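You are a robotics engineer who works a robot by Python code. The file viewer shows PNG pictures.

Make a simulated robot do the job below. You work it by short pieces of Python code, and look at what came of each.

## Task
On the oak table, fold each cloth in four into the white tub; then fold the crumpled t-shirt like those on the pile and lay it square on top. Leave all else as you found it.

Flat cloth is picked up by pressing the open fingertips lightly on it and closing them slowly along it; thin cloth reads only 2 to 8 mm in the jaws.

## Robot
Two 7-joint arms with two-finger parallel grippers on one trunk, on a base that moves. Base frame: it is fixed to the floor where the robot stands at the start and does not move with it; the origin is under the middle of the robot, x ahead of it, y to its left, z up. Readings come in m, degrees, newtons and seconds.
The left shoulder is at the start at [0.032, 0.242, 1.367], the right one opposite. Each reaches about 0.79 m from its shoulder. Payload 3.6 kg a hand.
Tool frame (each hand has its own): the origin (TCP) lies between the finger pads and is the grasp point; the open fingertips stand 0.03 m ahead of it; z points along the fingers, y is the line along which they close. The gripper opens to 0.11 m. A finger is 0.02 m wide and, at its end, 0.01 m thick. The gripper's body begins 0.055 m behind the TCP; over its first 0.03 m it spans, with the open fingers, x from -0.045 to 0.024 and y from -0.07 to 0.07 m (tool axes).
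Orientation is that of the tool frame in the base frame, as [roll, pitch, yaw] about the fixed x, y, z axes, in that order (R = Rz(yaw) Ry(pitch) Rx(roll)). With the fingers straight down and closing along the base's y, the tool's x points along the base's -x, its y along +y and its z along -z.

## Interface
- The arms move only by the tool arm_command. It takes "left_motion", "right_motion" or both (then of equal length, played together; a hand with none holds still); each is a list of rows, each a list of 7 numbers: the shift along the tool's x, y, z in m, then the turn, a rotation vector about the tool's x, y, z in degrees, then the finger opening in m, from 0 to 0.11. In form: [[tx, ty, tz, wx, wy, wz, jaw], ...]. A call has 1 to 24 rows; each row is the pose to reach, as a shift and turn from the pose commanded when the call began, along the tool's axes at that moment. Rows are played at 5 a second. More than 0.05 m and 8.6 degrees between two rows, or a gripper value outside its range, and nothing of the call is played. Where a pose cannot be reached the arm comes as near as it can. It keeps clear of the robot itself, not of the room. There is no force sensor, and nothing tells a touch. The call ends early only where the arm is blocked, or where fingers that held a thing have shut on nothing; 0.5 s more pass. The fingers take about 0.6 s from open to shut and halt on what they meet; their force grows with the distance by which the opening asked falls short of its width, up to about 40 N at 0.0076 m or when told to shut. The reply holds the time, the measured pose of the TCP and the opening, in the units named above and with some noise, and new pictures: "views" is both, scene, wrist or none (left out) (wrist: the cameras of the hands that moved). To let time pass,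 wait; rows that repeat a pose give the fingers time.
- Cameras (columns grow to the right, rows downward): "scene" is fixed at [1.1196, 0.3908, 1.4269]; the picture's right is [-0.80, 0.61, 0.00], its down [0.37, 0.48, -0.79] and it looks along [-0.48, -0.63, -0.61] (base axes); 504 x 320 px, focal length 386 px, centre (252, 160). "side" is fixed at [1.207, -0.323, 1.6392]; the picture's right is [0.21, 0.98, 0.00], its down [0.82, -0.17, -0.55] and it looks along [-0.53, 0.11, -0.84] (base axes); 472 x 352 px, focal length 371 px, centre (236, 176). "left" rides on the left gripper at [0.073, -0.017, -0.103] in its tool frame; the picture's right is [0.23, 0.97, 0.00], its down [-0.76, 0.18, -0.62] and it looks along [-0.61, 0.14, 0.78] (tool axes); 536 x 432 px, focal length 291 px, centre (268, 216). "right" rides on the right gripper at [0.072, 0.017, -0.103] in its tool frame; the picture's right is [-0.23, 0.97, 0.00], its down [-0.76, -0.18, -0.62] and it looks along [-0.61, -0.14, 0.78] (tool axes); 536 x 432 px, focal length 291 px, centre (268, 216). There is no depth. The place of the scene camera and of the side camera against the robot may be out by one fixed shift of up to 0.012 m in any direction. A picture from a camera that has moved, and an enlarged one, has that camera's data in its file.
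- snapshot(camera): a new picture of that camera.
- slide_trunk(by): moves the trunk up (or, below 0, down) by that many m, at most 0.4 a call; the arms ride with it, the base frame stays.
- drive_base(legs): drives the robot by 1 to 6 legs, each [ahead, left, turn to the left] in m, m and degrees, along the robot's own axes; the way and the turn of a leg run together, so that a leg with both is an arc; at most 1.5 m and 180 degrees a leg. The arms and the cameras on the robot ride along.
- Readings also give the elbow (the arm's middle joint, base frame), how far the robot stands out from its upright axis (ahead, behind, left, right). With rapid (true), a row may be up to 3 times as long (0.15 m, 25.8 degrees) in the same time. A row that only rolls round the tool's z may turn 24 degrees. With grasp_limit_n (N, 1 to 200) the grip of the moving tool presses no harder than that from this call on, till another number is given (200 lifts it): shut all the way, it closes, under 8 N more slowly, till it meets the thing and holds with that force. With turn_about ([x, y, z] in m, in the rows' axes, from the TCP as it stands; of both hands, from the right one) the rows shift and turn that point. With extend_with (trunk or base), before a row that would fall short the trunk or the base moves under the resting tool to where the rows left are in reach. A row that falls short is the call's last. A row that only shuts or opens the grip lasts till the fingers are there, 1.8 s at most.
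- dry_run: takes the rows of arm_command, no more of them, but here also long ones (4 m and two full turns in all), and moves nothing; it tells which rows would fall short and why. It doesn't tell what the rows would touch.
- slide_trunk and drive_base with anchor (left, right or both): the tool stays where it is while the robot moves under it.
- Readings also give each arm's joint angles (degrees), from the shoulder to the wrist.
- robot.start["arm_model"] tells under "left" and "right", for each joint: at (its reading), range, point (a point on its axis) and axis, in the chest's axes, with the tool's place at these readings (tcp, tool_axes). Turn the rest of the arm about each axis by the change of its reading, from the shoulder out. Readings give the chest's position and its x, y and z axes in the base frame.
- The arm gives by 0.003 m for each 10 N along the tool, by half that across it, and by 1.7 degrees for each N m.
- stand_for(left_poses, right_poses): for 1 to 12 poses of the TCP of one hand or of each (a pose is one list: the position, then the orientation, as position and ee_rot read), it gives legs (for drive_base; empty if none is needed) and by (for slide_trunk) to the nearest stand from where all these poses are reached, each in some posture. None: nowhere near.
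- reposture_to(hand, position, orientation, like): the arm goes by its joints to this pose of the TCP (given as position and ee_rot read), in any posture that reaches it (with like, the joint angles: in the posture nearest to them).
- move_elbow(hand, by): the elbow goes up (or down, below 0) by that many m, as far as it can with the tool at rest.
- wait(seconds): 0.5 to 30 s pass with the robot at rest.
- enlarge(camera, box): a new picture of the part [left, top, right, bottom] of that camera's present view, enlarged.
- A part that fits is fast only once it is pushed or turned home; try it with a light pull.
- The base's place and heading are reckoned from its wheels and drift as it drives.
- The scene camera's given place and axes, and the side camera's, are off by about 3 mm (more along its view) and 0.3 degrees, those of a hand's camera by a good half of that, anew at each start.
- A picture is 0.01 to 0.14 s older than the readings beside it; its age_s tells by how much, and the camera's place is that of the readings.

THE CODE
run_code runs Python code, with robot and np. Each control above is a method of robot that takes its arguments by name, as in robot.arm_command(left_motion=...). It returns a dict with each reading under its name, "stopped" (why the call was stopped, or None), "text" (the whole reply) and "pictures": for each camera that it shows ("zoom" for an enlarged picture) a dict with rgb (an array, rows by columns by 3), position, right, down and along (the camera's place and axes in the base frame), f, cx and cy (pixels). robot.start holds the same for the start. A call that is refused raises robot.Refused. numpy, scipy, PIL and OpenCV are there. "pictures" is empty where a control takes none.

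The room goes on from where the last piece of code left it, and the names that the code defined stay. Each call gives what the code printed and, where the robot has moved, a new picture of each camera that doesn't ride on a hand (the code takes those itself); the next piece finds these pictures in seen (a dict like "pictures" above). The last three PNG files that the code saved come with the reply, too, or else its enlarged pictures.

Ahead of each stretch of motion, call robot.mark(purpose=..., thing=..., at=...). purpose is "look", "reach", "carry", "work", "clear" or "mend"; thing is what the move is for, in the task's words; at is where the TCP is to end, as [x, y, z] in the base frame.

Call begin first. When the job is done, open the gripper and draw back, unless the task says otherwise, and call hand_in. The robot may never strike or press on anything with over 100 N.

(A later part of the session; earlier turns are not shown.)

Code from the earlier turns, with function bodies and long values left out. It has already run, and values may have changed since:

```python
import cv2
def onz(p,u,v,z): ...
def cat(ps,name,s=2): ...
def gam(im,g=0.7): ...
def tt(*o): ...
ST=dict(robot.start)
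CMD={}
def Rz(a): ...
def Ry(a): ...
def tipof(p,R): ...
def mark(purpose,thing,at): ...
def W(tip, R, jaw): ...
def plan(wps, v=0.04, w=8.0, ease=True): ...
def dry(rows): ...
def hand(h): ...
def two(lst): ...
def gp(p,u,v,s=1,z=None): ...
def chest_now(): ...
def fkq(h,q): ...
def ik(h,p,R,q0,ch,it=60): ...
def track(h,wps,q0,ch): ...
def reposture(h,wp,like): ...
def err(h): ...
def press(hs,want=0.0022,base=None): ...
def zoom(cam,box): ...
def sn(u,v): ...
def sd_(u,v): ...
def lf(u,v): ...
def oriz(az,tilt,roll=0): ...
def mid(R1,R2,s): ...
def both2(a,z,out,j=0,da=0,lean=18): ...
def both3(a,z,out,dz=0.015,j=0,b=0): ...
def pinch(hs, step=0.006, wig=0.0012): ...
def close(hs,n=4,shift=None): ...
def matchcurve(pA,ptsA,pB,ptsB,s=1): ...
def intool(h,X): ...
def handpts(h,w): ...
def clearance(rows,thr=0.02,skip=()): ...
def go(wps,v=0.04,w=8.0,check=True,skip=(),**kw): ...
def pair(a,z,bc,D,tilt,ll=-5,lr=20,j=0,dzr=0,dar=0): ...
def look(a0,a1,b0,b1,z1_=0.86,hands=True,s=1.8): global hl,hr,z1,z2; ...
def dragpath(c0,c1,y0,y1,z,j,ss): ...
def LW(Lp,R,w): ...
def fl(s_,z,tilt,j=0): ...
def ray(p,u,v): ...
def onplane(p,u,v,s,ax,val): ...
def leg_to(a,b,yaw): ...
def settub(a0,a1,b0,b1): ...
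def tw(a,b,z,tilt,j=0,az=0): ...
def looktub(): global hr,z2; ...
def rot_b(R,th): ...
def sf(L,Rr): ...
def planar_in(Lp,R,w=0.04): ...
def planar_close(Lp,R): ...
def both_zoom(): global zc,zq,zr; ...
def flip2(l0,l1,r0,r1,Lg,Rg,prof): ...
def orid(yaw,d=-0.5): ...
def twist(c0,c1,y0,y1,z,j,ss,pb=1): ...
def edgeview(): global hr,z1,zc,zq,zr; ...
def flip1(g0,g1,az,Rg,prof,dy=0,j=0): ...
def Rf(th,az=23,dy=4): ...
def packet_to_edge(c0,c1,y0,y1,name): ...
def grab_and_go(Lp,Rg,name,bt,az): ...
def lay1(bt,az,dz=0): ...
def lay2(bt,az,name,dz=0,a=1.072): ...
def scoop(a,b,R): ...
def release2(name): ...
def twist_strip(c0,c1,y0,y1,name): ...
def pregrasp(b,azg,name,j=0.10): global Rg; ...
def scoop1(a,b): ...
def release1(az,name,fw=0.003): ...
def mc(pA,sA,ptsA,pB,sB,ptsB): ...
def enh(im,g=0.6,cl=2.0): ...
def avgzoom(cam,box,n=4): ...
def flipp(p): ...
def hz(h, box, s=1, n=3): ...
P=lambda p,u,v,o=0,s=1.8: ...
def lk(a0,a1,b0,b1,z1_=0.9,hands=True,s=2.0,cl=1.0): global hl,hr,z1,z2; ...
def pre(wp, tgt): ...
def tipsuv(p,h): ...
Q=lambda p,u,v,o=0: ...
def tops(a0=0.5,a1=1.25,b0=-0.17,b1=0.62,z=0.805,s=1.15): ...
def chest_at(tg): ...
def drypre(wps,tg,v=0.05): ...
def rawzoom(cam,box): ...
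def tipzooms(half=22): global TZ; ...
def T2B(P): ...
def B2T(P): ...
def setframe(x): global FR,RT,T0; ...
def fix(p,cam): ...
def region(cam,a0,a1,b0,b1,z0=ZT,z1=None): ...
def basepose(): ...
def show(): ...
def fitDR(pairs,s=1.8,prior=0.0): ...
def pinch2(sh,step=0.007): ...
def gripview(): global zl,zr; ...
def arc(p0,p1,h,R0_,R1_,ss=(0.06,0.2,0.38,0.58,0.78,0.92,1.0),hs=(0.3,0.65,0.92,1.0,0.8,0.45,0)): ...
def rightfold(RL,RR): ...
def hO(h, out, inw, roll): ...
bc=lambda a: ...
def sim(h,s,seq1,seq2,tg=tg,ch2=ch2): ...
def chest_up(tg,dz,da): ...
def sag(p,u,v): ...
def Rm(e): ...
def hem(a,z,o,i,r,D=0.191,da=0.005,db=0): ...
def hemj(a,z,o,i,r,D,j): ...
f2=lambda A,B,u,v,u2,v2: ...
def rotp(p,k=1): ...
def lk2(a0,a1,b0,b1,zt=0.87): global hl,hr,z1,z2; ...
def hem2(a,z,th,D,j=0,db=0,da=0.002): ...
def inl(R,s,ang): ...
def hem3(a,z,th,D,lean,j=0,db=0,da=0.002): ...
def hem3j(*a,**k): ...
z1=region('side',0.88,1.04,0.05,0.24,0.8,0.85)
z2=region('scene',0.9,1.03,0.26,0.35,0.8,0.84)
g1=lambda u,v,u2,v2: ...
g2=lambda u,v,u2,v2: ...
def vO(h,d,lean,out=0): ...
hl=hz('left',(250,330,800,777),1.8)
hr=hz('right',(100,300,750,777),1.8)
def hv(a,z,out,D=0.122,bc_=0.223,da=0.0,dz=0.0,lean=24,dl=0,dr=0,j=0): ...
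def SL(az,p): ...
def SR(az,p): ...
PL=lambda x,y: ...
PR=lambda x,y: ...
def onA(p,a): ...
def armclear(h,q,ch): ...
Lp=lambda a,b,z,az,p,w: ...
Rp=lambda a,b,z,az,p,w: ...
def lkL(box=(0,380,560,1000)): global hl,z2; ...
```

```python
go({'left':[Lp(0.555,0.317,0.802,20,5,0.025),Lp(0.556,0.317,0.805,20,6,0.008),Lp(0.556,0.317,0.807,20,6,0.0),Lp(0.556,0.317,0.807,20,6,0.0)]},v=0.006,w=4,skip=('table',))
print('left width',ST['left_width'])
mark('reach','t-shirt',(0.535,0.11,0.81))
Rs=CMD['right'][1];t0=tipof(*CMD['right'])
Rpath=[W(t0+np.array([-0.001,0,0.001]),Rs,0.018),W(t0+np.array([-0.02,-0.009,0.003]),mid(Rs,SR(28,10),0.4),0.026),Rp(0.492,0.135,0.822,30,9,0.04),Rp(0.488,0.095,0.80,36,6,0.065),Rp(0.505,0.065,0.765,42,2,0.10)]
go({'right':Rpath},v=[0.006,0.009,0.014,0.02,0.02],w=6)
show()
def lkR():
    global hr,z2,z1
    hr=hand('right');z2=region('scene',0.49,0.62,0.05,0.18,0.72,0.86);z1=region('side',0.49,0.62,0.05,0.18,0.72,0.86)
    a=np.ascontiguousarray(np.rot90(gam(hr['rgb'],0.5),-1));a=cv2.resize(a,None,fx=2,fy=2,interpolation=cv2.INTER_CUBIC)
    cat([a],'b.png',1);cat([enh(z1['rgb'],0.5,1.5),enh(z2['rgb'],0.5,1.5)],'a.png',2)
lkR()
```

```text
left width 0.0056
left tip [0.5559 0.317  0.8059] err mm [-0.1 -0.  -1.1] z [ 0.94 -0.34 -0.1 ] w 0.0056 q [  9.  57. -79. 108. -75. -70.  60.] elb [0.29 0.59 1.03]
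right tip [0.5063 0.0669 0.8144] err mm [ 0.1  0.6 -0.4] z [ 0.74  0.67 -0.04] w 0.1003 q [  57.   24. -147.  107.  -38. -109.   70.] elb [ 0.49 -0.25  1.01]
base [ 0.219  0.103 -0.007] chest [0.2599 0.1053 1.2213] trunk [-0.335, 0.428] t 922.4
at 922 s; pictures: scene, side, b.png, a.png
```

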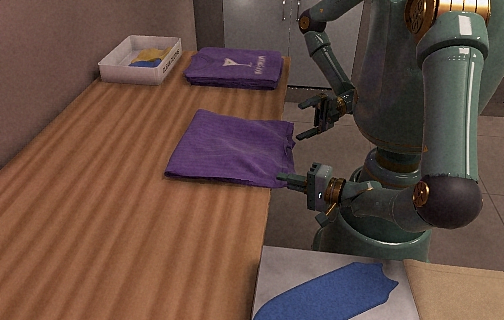

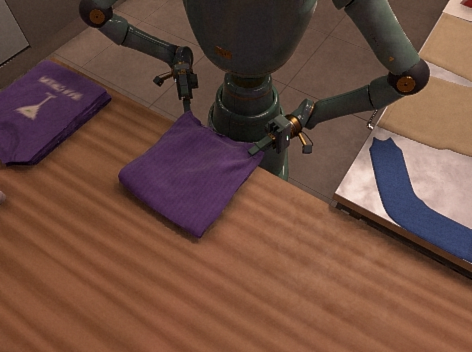

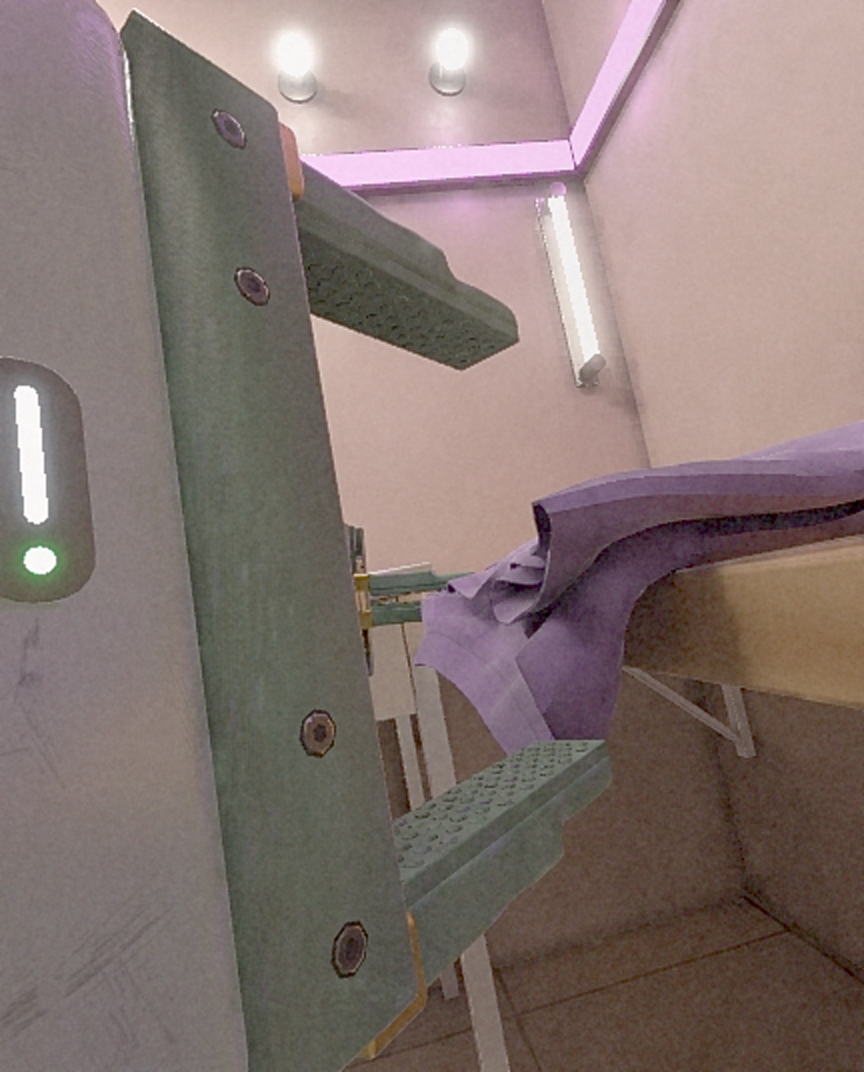

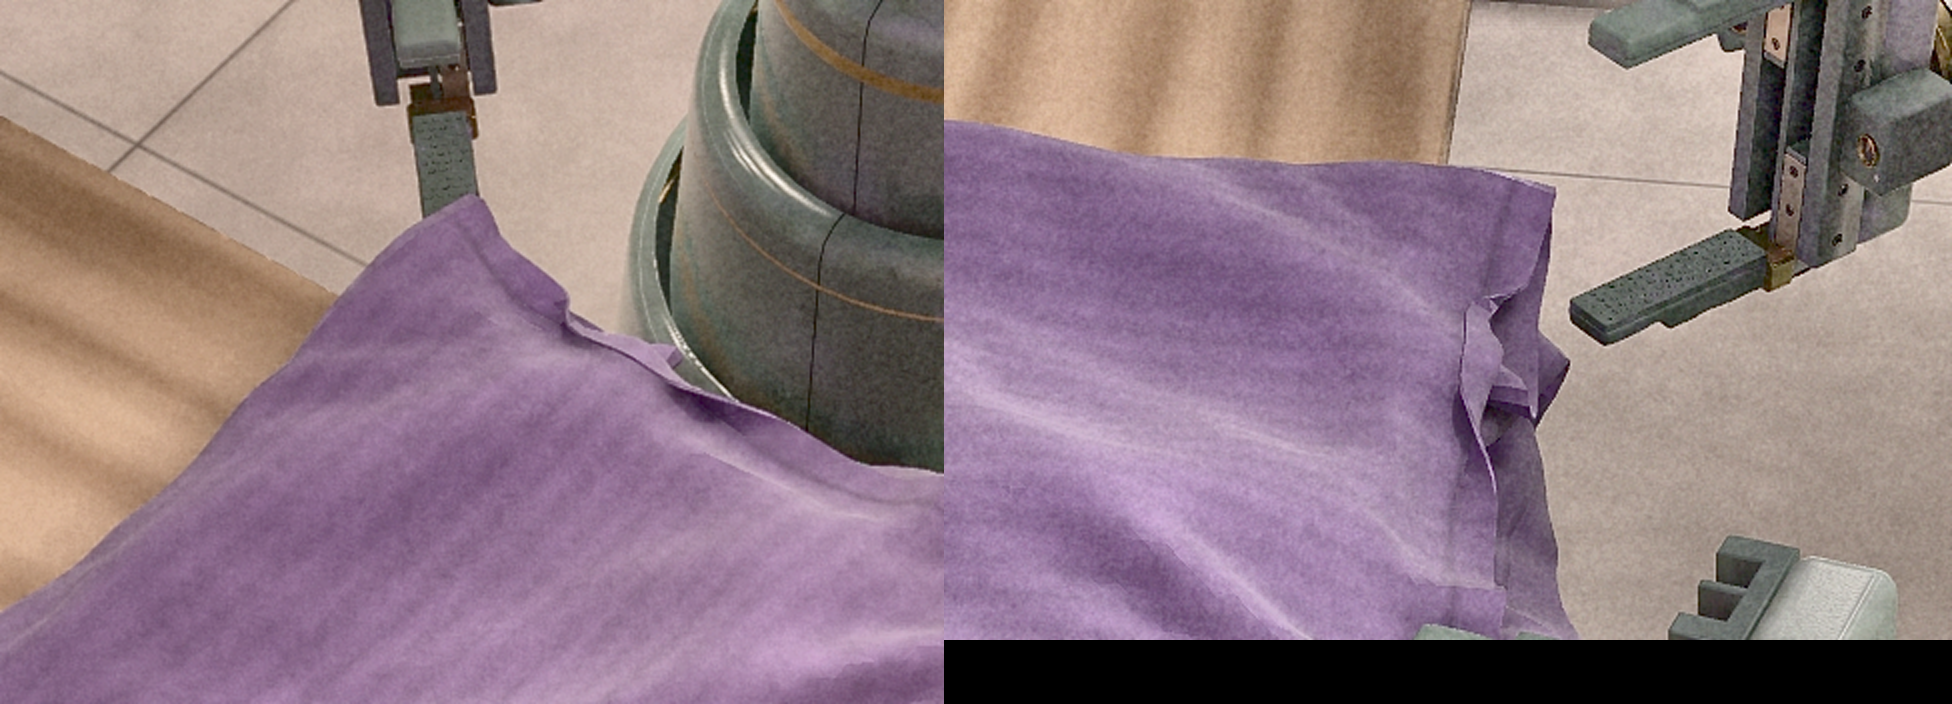

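```python
PR0=lambda x,y:PR(x+864,y)
def onB(p,b):
    o=B2T(p[0]['position']);q=B2T(onz(p[0],p[1],p[2],o[2]-0.05));d=q-o;return o+d*(b-o[1])/d[1]
print('cam',B2T(hr['position']))
print('hem corner',tt(PR0(537,503),P(z1,478,197,0,2),P(z2,1555,187,944,2)))
for b in (0.09,0.105,0.12): print(b,[np.round(onB(PR0(x,y),b),3) for x,y in ((675,572),(640,595),(624,660),(610,735))])
print('table',onA(PR0(850,543),0.565),onA(PR0(690,568),0.565),onA(PR0(850,702),0.565),onA(PR0(640,670),0.565))
print('low pt scene',[gp(z2,1569-944,362,2,z) for z in (0.72,0.73,0.74,0.76)])
print('L neck',onB(PR0(417,660),0.27))
q=np.array(ST['right_joint angles']);print(q)
```

```text
cam [ 0.4557 -0.0776  0.8033]
hem corner (array([0.5231, 0.0922, 0.8275]), array([0.0028, 0.001 , 0.0021]))
0.09 [array([0.558, 0.09 , 0.797]), array([0.545, 0.09 , 0.793]), array([0.535, 0.09 , 0.775]), array([0.525, 0.09 , 0.755])]
0.105 [array([0.568, 0.105, 0.797]), array([0.553, 0.105, 0.792]), array([0.542, 0.105, 0.772]), array([0.532, 0.105, 0.75 ])]
0.12 [array([0.577, 0.12 , 0.796]), array([0.561, 0.12 , 0.791]), array([0.549, 0.12 , 0.77 ]), array([0.538, 0.12 , 0.746])]
table [0.565  0.0325 0.7974] [0.565  0.0921 0.7973] [0.565  0.0444 0.7615] [0.565  0.1416 0.7608]
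low pt scene [array([0.5153, 0.0342, 0.72  ]), array([0.5153, 0.0487, 0.73  ]), array([0.5153, 0.0631, 0.74  ]), array([0.5154, 0.0921, 0.76  ])]
L neck [0.4935 0.27   0.7719]
[  56.7   23.5 -146.7  106.9  -38.1 -108.9   70.2]
at 922 s; pictures: none, as the robot has not moved
```

```python
Rpath=[Rp(0.546,0.068,0.752,42,0,0.108),Rp(0.572,0.10,0.751,42,0,0.108),Rp(0.572,0.131,0.751,42,0,0.108),Rp(0.561,0.136,0.755,42,0,0.104),Rp(0.552,0.137,0.762,42,0,0.098)]
rest=[Rp(0.552,0.137,0.78,41,2,0.075),Rp(0.553,0.137,0.797,40,4,0.05),Rp(0.554,0.137,0.807,40,6,0.0)]
print(dry(plan({'right':Rpath+rest},0.014,5))[:400]);print(clearance(plan({'right':Rpath+rest},0.014,5)))
go({'right':Rpath},v=[0.016,0.014,0.011,0.007,0.006],w=5,skip=('table',))
show();lkR()
```

```text
every row is in reach
{('right', 'table'): (0.009, 8)}
left tip [0.5559 0.3171 0.8059] err mm [-0.2  0.  -1.1] z [ 0.94 -0.34 -0.1 ] w 0.0056 q [  9.  57. -79. 108. -75. -70.  60.] elb [0.29 0.59 1.03]
right tip [0.5517 0.138  0.8112] err mm [-0.4  1.1  0.3] z [ 0.74  0.67 -0.  ] w 0.0983 q [  47.   22. -125.   97.  -51.  -86.   58.] elb [ 0.46 -0.23  0.98]
base [ 0.219  0.103 -0.007] chest [0.2598 0.1051 1.2219] trunk [-0.335, 0.428] t 925.5
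at 926 s; pictures: scene, side, b.png, a.png
```

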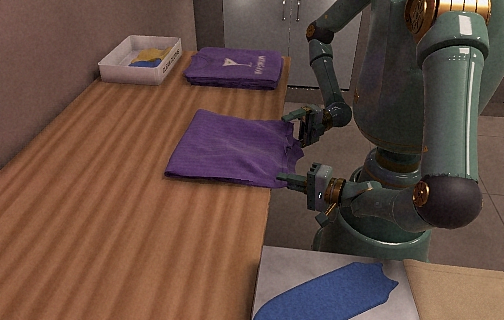

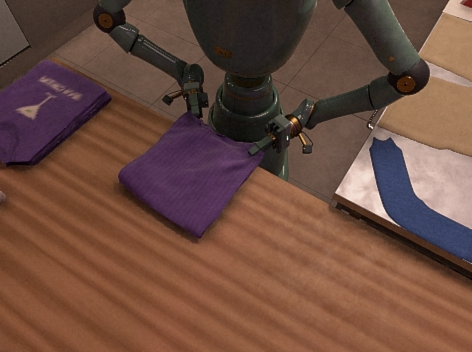

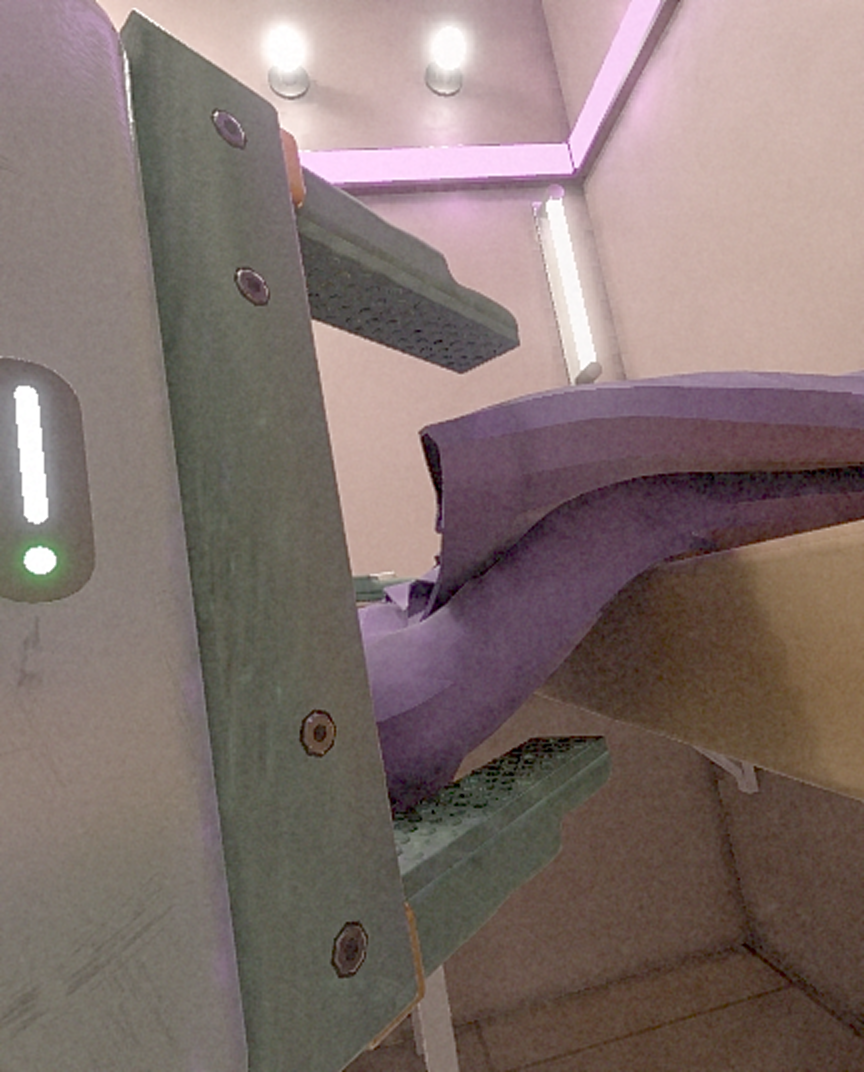

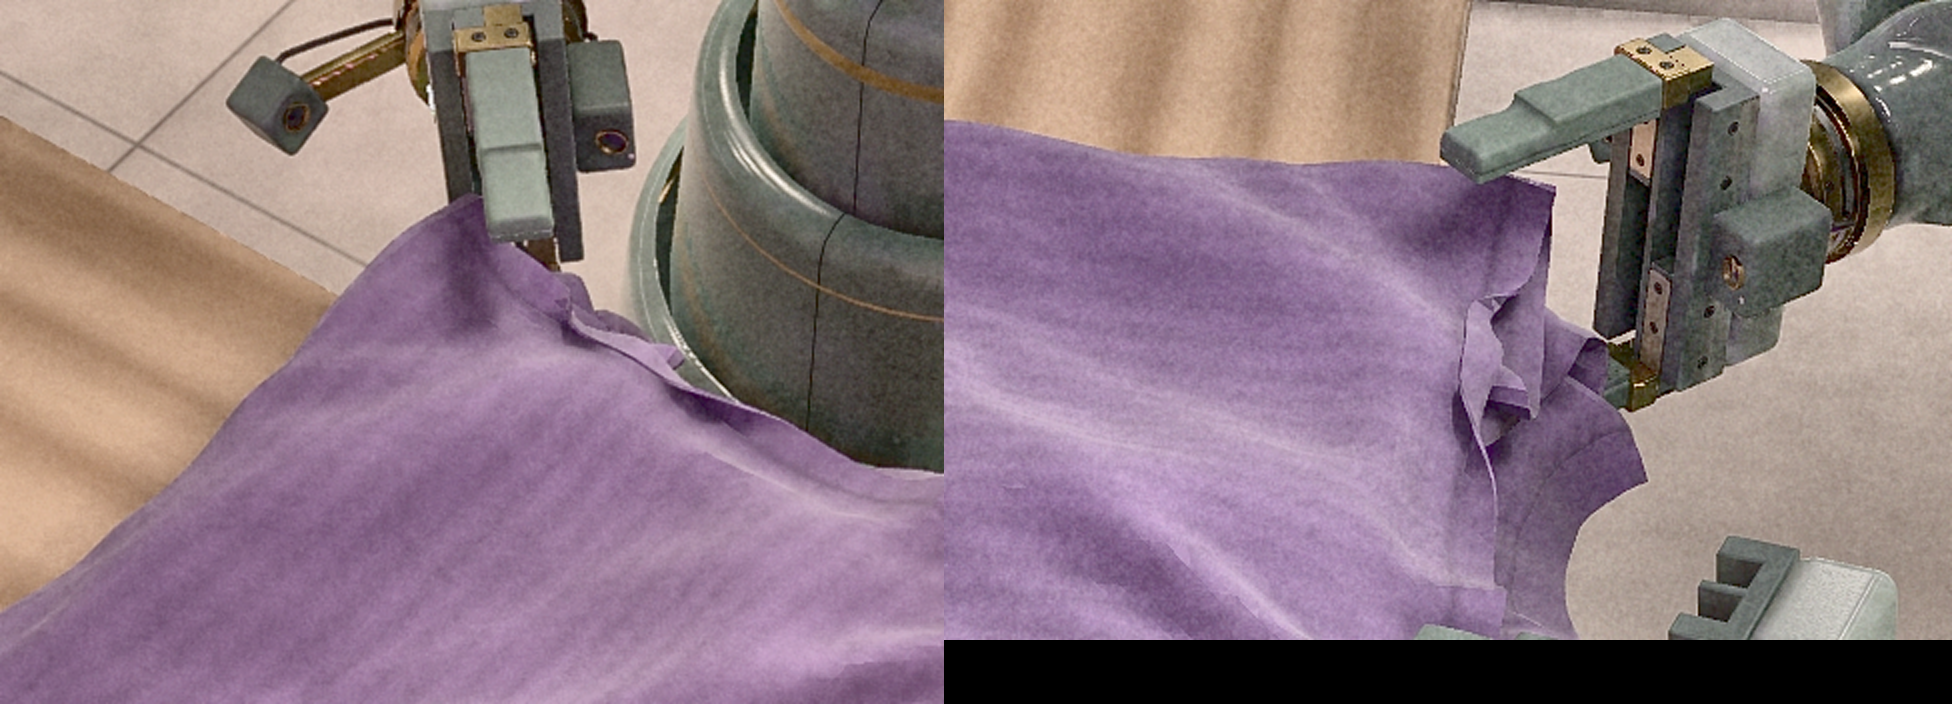

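```python
go({'right':[Rp(0.55,0.134,0.78,42,2,0.078),Rp(0.549,0.131,0.799,41,4,0.052)]},v=0.006,w=4,skip=('table',))
show();lkR()
```

```text
left tip [0.5559 0.3171 0.8059] err mm [-0.2  0.  -1.1] z [ 0.94 -0.34 -0.1 ] w 0.0056 q [  9.  57. -79. 108. -75. -70.  60.] elb [0.29 0.59 1.03]
right tip [0.5507 0.1324 0.8248] err mm [ 0.4  0.2 -0.1] z [ 0.75  0.66 -0.07] w 0.0525 q [  49.   25. -124.  105.  -45.  -84.   51.] elb [ 0.47 -0.24  0.99]
base [ 0.219  0.103 -0.007] chest [0.2598 0.1051 1.2219] trunk [-0.335, 0.428] t 926.7
at 927 s; pictures: scene, side, b.png, a.png
```

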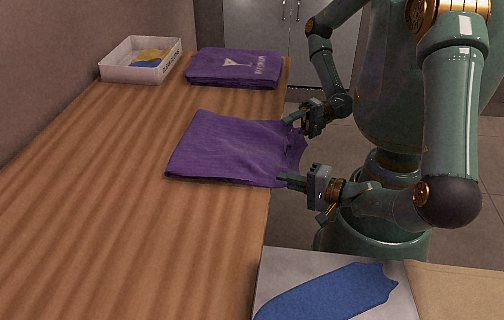

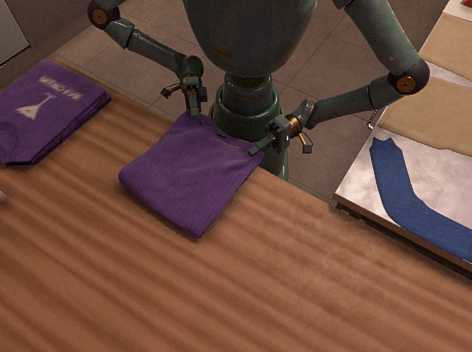

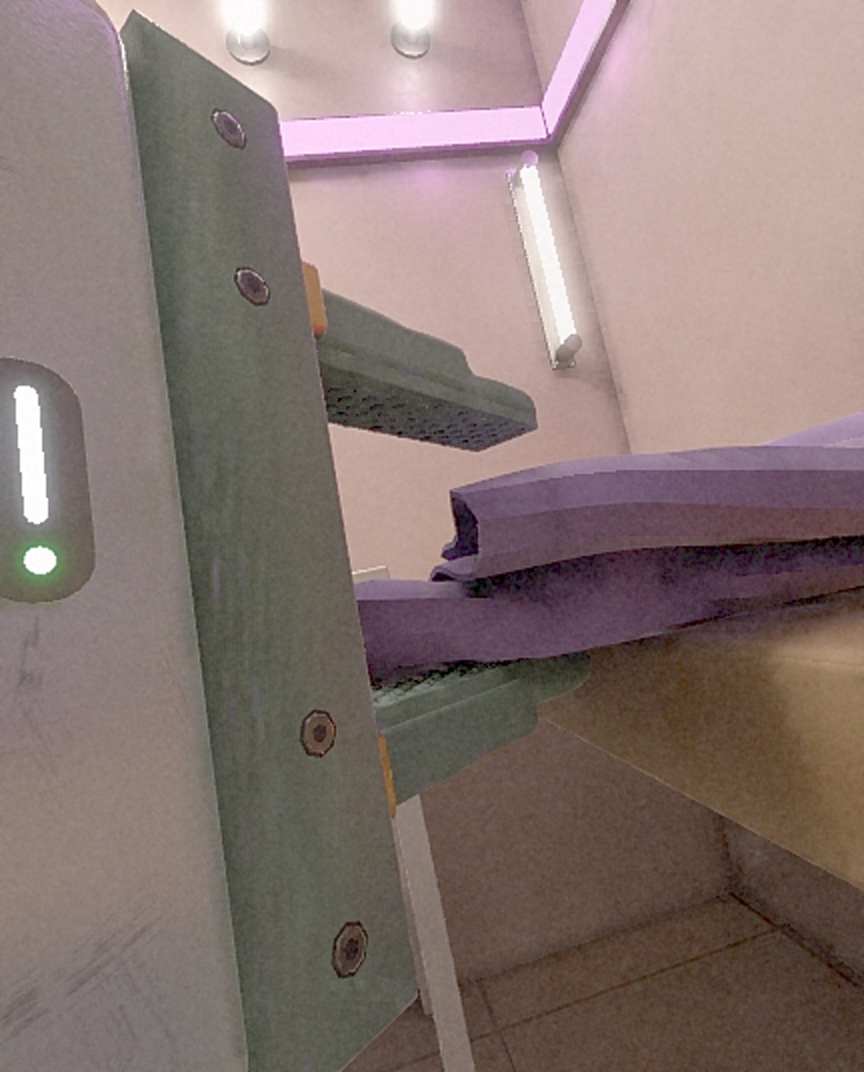

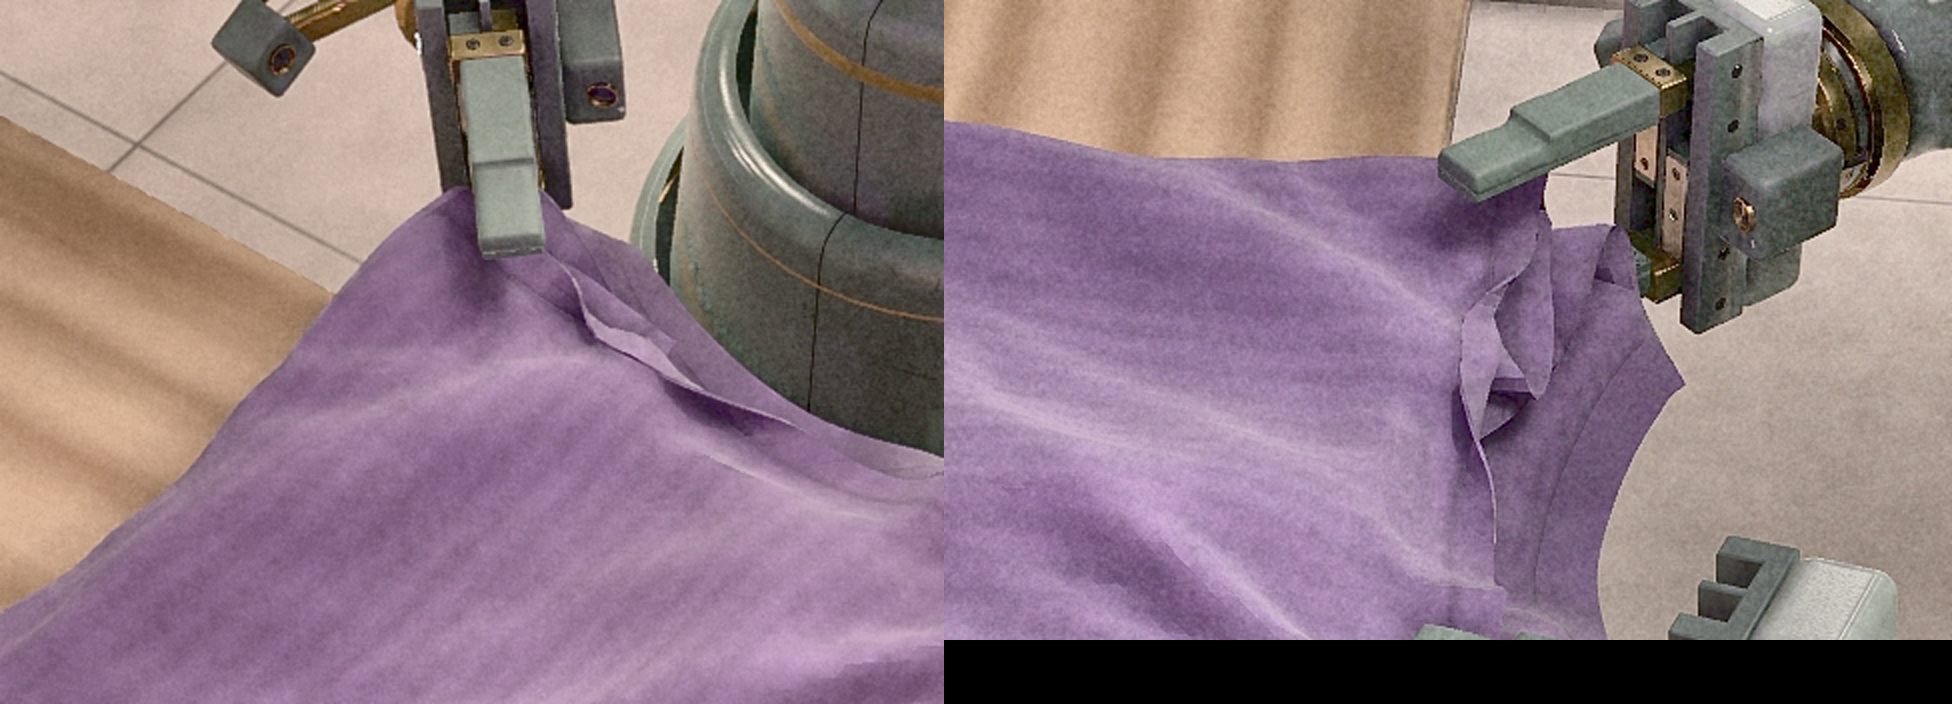

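```python
go({'right':[Rp(0.551,0.132,0.803,41,5,0.027),Rp(0.553,0.133,0.806,41,6,0.009),Rp(0.553,0.133,0.808,41,6,0.0),Rp(0.553,0.133,0.808,41,6,0.0)]},v=0.006,w=4,skip=('table',))
show();lk2(0.46,0.88,0.03,0.4,0.86);tops(0.44,0.98,-0.5,0.42,0.82,1.0)
```

```text
left tip [0.5559 0.3171 0.8059] err mm [-0.2  0.  -1.1] z [ 0.94 -0.34 -0.1 ] w 0.0056 q [  9.  57. -79. 108. -75. -70.  60.] elb [0.29 0.59 1.03]
right tip [0.5526 0.1338 0.8082] err mm [-0.4  0.7  0.1] z [ 0.75  0.66 -0.1 ] w 0.0086 q [  49.   24. -125.  102.  -44.  -84.   52.] elb [ 0.47 -0.24  0.99]
base [ 0.219  0.103 -0.007] chest [0.2598 0.1051 1.2217] trunk [-0.335, 0.428] t 928.1
at 928 s; pictures: scene, side, a.png, b.png, c.png
```

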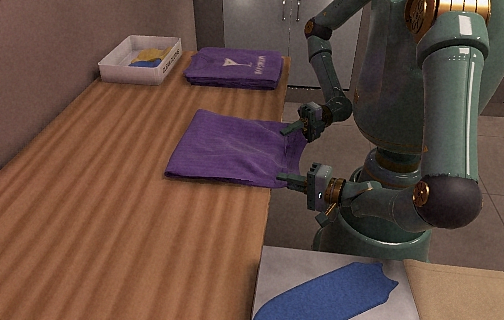

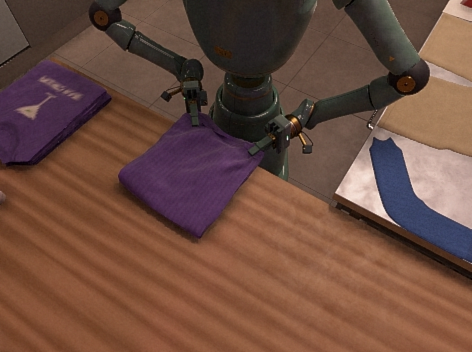

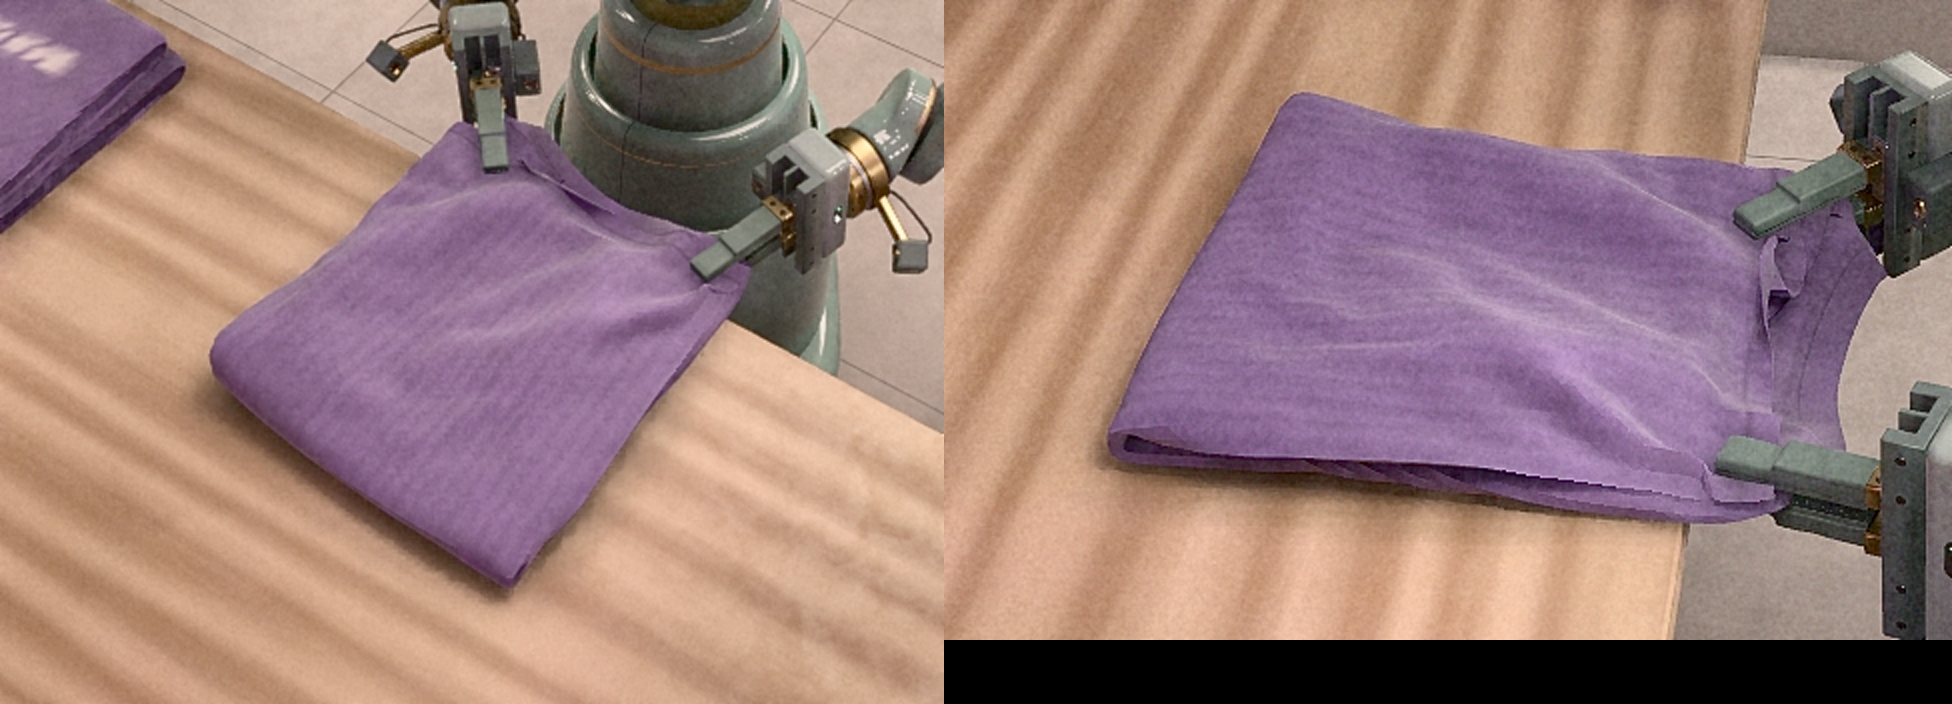

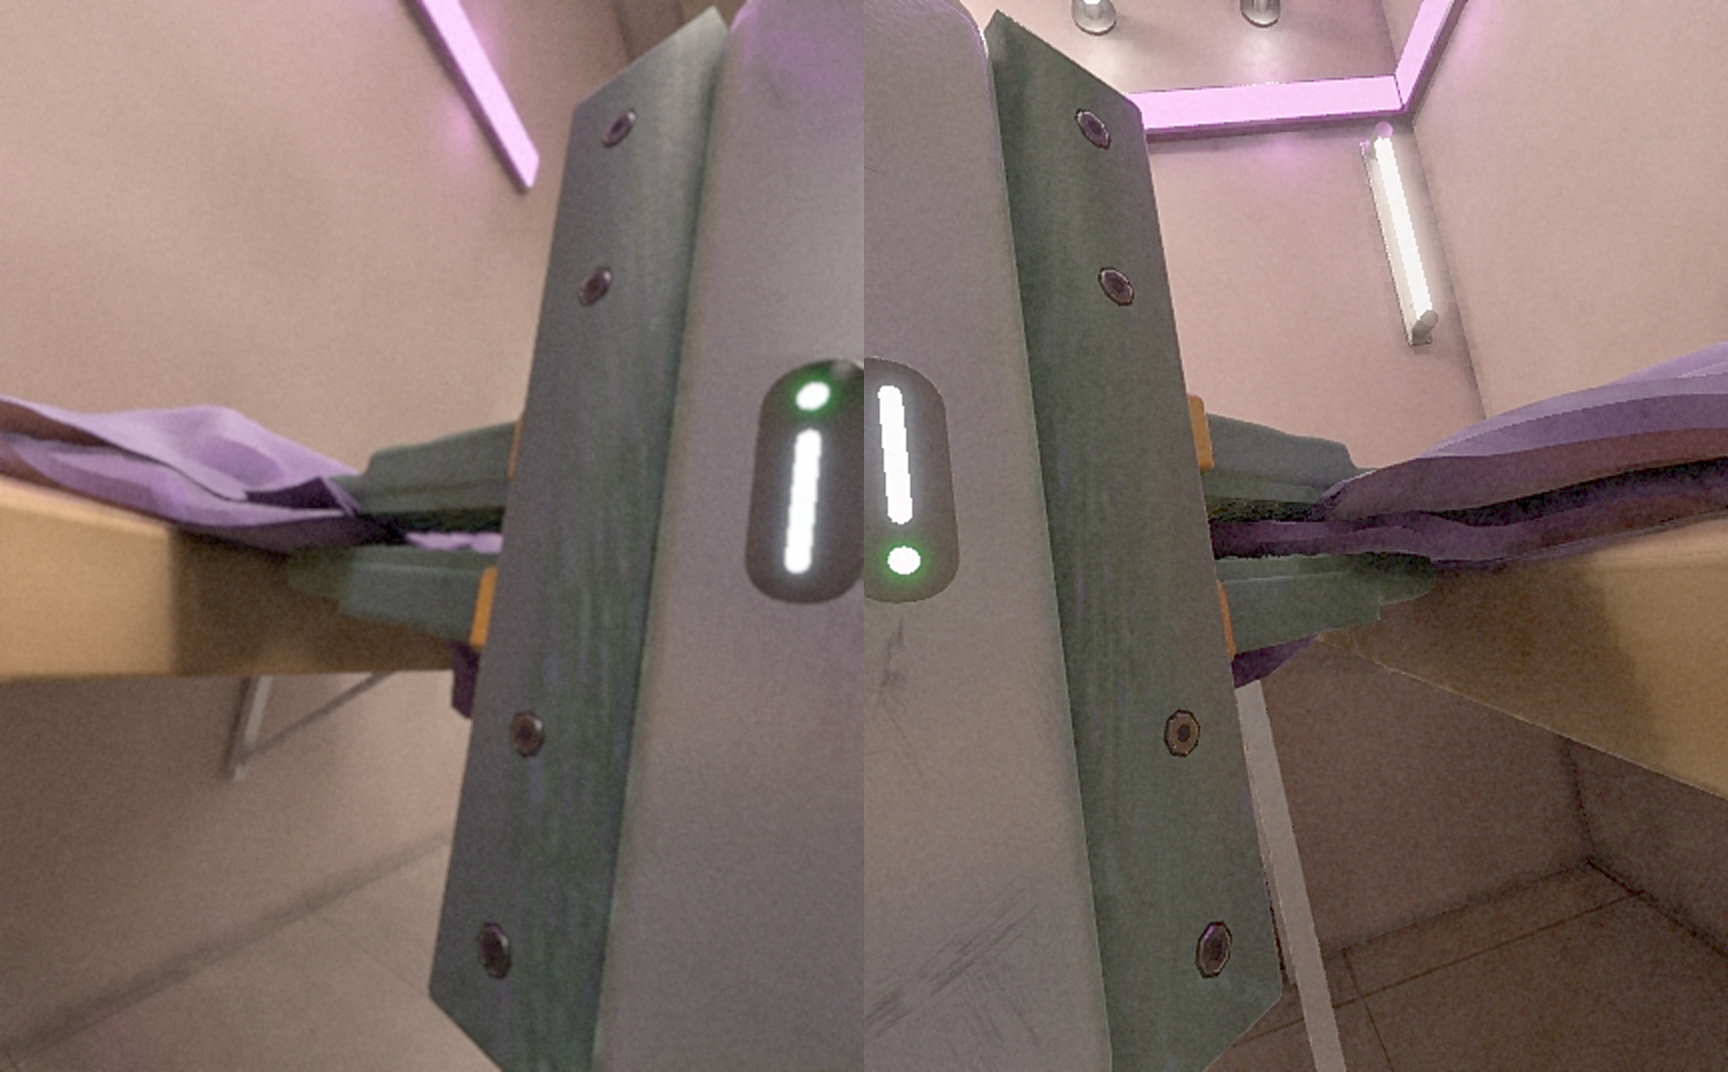

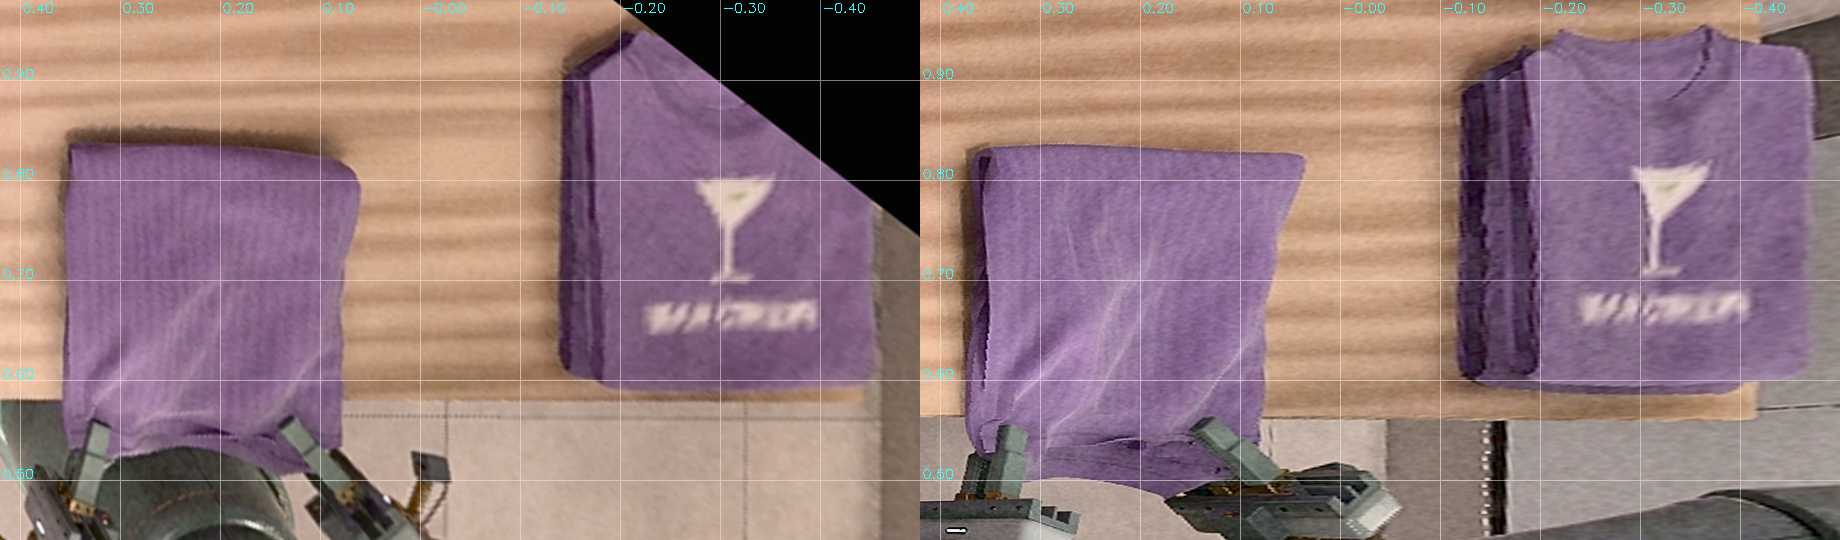

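```python
GL=Rz(2.7)@CMD['left'][1];GR=Rz(2.7)@CMD['right'][1]
def pk(a,b,z,th,D=0.185,du=0.003,j=0,yaw=0):
    # th: turn about b from the pick-up pose (84 = hanging); du: left pinch further from the fold than the right
    t=np.radians(th+6);u=np.array([-np.cos(t),0,np.sin(t)]);v=np.array([0,1,0]);Z=Rz(yaw);c=np.array([a,b,z])
    return (W(c+Z@(v*D/2+u*du),Z@Ry(th)@GL,j),W(c-Z@(v*D/2+u*du),Z@Ry(th)@GR,j))
lift=[pk(0.558,0.2255,0.83,8,yaw=-2.7),pk(0.575,0.2235,0.89,28,yaw=-2.5),pk(0.62,0.22,0.98,55,yaw=-2),pk(0.67,0.215,1.06,75,yaw=-1),pk(0.69,0.2,1.115,84),pk(0.685,0.16,1.145,86),pk(0.675,0.12,1.15,86)]
print(dry(plan(two(lift),0.03,6))[:500]);print(clearance(plan(two(lift),0.03,6),skip=('table',)))
for A in (0.27,0.29,0.31):
    tg=(A,-0.298,0)
    lay=[pk(0.62,-0.298,1.14,88),pk(0.595,-0.298,1.105,90),pk(0.66,-0.298,1.088,95),pk(0.74,-0.298,0.995,98),pk(0.83,-0.298,0.9,105),pk(0.862,-0.298,0.866,112)]
    print(A,drypre(two([pk(0.62,-0.298,0.9,40)]+lay),tg)[:700])
```

```text
left hand would fall short: row 7, 8, 9, 10, 11, 12, 13, 14, 15, 16, 17, 18, 19, 20, 21, 22 (row 7: joint 4 at its end (1 is at the shoulder); short by 0.012 m and 3.0 degrees; another posture of the arm reaches the last pose; with extend_with the robot looks for a place from which the rows are in reach)
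{}
0.27 left hand would fall short: row 5, 6, 7, 8, 9, 10, 11, 12, 13, 14, 15, 21, 22 (row 5: joint 4 at its end (1 is at the shoulder); short by 0.02 m and 5.0 degrees; the last pose is in reach with the trunk moved by -0.25 m; with extend_with the robot looks for a place from which the rows are in reach)
right hand would fall short: row 21, 22 (row 21: the arm is stretched; short by 0.012 m and 2.0 degrees; the last pose is in reach with the trunk moved by -0.15 m; with extend_with the robot looks for a place from which the rows are in reach)
0.29 left hand would fall short: row 5, 6, 7, 8, 9, 10, 11, 12, 13, 14, 15, 16, 17, 21, 22 (row 5: joint 4 at its end (1 is at the shoulder); short by 0.034 m and 8.0 degrees; the last pose is in reach with the trunk moved by -0.2 m; with extend_with the robot looks for a place from which the rows are in reach)
right hand would fall short: row 6, 7, 8, 9, 10, 11, 12, 13, 22 (row 6: joint 4 at its end (1 is at the shoulder); short by 0.012 m and 2.0 degrees; the last pose is in reach with the trunk moved by -0.15 m; with extend_with the robot looks for a place from which the rows are in reach)
0.31 left hand would fall short: row 4, 5, 6, 7, 8, 9, 10, 11, 12, 13, 14, 15, 16, 17, 18, 22 (row 4: joint 4 at its end (1 is at the shoulder); short by 0.009 m and 2.0 degrees; the last pose is in reach with the trunk moved by -0.15 m; with extend_with the robot looks for a place from which the rows are in reach)
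right hand would fall short: row 6, 7, 8, 9, 10, 11, 12, 13, 14, 22 (row 6: joint 4 at its end (1 is at the shoulder); short by 0.032 m and 6.0 degrees; the last pose is in reach with the trunk moved by -0.1 m; with extend_with the robot looks for a place from which the rows are in reach)
at 928 s; pictures: scene, side
```

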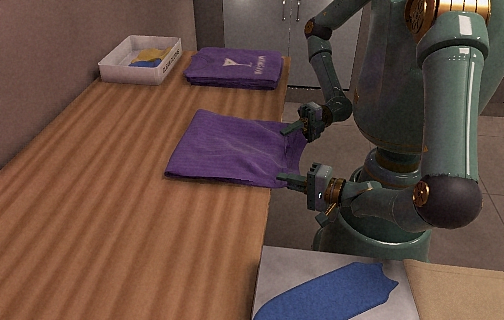

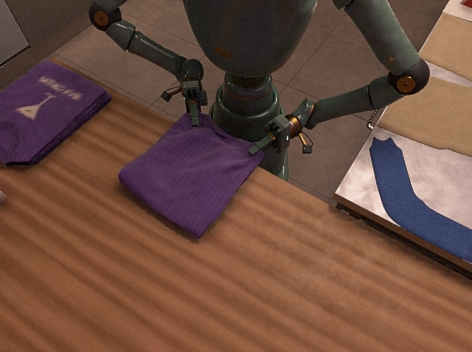

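```python
lift=[pk(0.56,0.2255,0.83,7,yaw=-2.7),pk(0.59,0.224,0.89,24,yaw=-2.5),pk(0.65,0.221,0.975,48,yaw=-2),pk(0.72,0.217,1.05,68,yaw=-1),pk(0.76,0.21,1.10,80),pk(0.765,0.18,1.135,84),pk(0.745,0.135,1.15,86),pk(0.72,0.11,1.15,86)]
print(dry(plan(two(lift),0.03,6))[:500]);print(clearance(plan(two(lift),0.03,6),skip=('table',)))
def track2(wps,ch,q):
    q=dict(q)
    for w in wps:
        s=''
        for h,(p,R,j) in zip(('left','right'),w):
            q[h],e,el=ik(h,p,R,q[h],ch);s+=' | %s e%.3f el%s'%(np.round(q[h]).astype(int),e,np.round(el,2))
        print(np.round((tipof(*w[0][:2])+tipof(*w[1][:2]))/2,3),s)
    return q
q=track2(lift,chest_now(),{h:ST[h+'_joint angles'] for h in ('left','right')})
lay=[pk(0.66,-0.298,1.15,87),pk(0.61,-0.298,1.135,88),pk(0.595,-0.298,1.105,90),pk(0.66,-0.298,1.088,95),pk(0.74,-0.298,0.995,98),pk(0.79,-0.298,0.945,100),pk(0.83,-0.298,0.9,105),pk(0.862,-0.298,0.866,112)]
for A in (0.16,0.2):
    print(A);track2(lay,chest_at((A,-0.298,0)),q)
```

```text
every row is in reach
{}
[0.56  0.226 0.83 ]  | [ 10  63 -78 119 -64 -63  49] e0.000 el[0.29 0.61 1.05] | [  53   27 -123  111  -37  -80   48] e0.000 el[ 0.48 -0.25  1.01]
[0.59  0.224 0.89 ]  | [ 22  73 -72 140 -19 -54  21] e0.000 el[0.32 0.64 1.11] | [  66   32 -117  127  -11  -70   40] e0.000 el[ 0.51 -0.28  1.07]
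[0.65  0.221 0.975]  | [ 58  71 -65 139  68 -71  -8] e0.000 el[0.39 0.63 1.15] | [  95   35 -113  127   34  -44   32] e0.000 el[ 0.55 -0.29  1.2 ]
[0.72  0.217 1.05 ]  | [ 83  54 -66 111 115 -98 -11] e0.000 el[0.48 0.58 1.18] | [ 136   13 -147  105   29   16   53] e0.000 el[ 0.54 -0.19  1.39]
[0.76 0.21 1.1 ]  | [  95   42  -71   86  136 -115   -9] e0.000 el[0.53 0.54 1.22] | [ 134   10 -147   83    4   48   71] e0.000 el[ 0.54 -0.17  1.39]
[0.765 0.18  1.135]  | [ 102   35  -74   78  144 -121   -4] e0.000 el[0.55 0.5  1.25] | [ 136   13 -147   79   -4   60   73] e0.000 el[ 0.53 -0.19  1.4 ]
[0.745 0.135 1.15 ]  | [ 105   30  -75   79  147 -120    3] e0.000 el[0.56 0.48 1.27] | [ 140   21 -147   84  -10   64   74] e0.000 el[ 0.51 -0.23  1.4 ]
[0.72 0.11 1.15]  | [ 105   30  -76   86  146 -117    7] e0.000 el[0.56 0.48 1.27] | [ 143   27 -147   92  -14   62   76] e0.000 el[ 0.49 -0.27  1.41]
0.16
[ 0.66  -0.298  1.15 ]  | [ 105   29  -76   85  147 -117    8] e0.000 el[0.5  0.07 1.27] | [ 143   28 -147   91  -15   63   76] e0.000 el[ 0.44 -0.67  1.41]
[ 0.61  -0.298  1.135]  | [ 104   34  -76   99  147 -113   14] e0.000 el[0.49 0.1  1.26] | [ 147   34 -147  105  -16   55   82] e0.000 el[ 0.41 -0.7   1.41]
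[ 0.595 -0.298  1.105]  | [ 100   36  -77  103  144 -110   14] e0.000 el[0.49 0.11 1.24] | [ 144   35 -147  109  -17   51   84] e0.000 el[ 0.42 -0.7   1.39]
[ 0.66  -0.298  1.088]  | [  99   27  -78   80  148 -116    4] e0.000 el[0.51 0.07 1.23] | [ 132   29 -144   87  -19   66   77] e0.000 el[ 0.47 -0.67  1.36]
[ 0.74  -0.298  0.995]  | [  90   11  -76   43  139 -119  -17] e0.000 el[ 0.53 -0.02  1.19] | [ 108   16 -141   51  -22   83   65] e0.000 el[ 0.52 -0.61  1.26]
[ 0.79  -0.298  0.945]  | [  90   -7  -37    3   91 -117  -42] e0.044 el[ 0.53 -0.07  1.16] | [  87    1 -128    2  -43  113   52] e0.037 el[ 0.53 -0.56  1.18]
[ 0.83  -0.298  0.9  ]  | [  87   -3  -17    3   63 -111  -45] e0.130 el[ 0.52 -0.06  1.14] | [  86    0 -117    2  -47  110   55] e0.109 el[ 0.53 -0.56  1.17]
[ 0.862 -0.298  0.866]  | [  86    0  -17    3   57 -111  -44] e0.208 el[ 0.52 -0.05  1.14] | [  85    0 -109    2  -50  110   58] e0.173 el[ 0.53 -0.56  1.16]
0.2
[ 0.66  -0.298  1.15 ]  | [ 106   33  -76   96  148 -114   13] e0.000 el[0.53 0.09 1.27] | [ 148   33 -147  102  -16   57   81] e0.000 el[ 0.45 -0.69  1.41]
[ 0.61  -0.298  1.135]  | [ 105   38  -76  109  147 -110   19] e0.000 el[0.52 0.12 1.26] | [ 151   38 -147  115  -19   50   89] e0.000 el[ 0.43 -0.72  1.41]
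[ 0.595 -0.298  1.105]  | [ 101   39  -77  113  144 -107   19] e0.000 el[0.52 0.12 1.25] | [ 147   40 -147  118  -21   45   90] e0.000 el[ 0.44 -0.73  1.4 ]
[ 0.66  -0.298  1.088]  | [  99   32  -79   92  147 -113   10] e0.000 el[0.54 0.09 1.23] | [ 135   34 -143   99  -21   59   84] e0.000 el[ 0.49 -0.7   1.37]
[ 0.74  -0.298  0.995]  | [  88   20  -77   64  139 -114   -8] e0.000 el[0.56 0.03 1.18] | [ 113   24 -139   69  -22   71   72] e0.000 el[ 0.55 -0.64  1.28]
[ 0.79  -0.298  0.945]  | [  87    1  -75   21  135 -118  -31] e0.000 el[ 0.57 -0.08  1.18] | [  97   11 -139   34  -26   92   60] e0.000 el[ 0.57 -0.58  1.2 ]
[ 0.83  -0.298  0.9  ]  | [  78    0  -34   22   92 -126  -29] e0.069 el[ 0.57 -0.1   1.19] | [  83    0 -125    2  -43  112   53] e0.065 el[ 0.57 -0.56  1.16]
[ 0.862 -0.298  0.866]  | [  75    1  -14   22   66 -127  -32] e0.162 el[ 0.57 -0.07  1.18] | [  83    0 -115    2  -49  112   57] e0.133 el[ 0.57 -0.56  1.15]
at 928 s; pictures: scene, side
```

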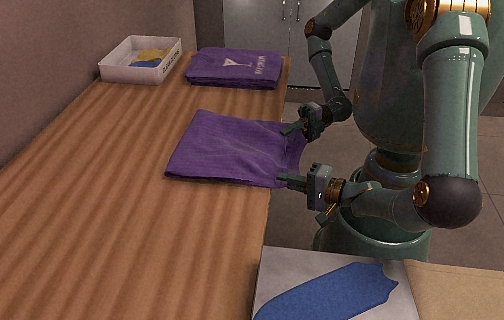

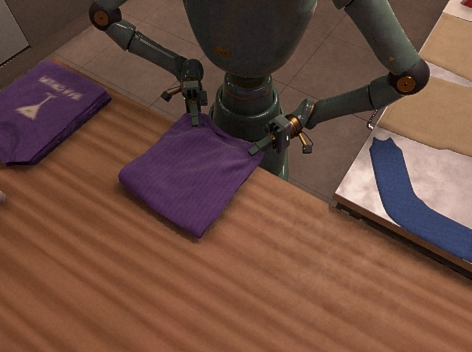

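```python
lay1_=[pk(0.66,-0.298,1.15,87),pk(0.61,-0.298,1.135,88),pk(0.595,-0.298,1.105,90),pk(0.66,-0.298,1.088,93),pk(0.74,-0.298,0.995,96)]
lay2_=[pk(0.74,-0.298,0.995,96),pk(0.79,-0.298,0.945,100),pk(0.83,-0.298,0.9,105),pk(0.862,-0.298,0.866,110)]
def prel(l,tg): return [(pre(a,tg),pre(b,tg)) for a,b in l]
def dryw(l): 
    return dry({'left':[x[0] for x in l],'right':[x[1] for x in l]})
for A1,A2 in ((0.22,0.34),(0.25,0.36)):
    l=lift+prel(lay1_,(A1,-0.298,0))+prel(lay2_,(A2,-0.298,0))
    print(A1,A2,len(l),dryw(l)[:600])
```

```text
0.22 0.34 17 every row is in reach
0.25 0.36 17 every row is in reach
at 928 s; pictures: scene, side
```

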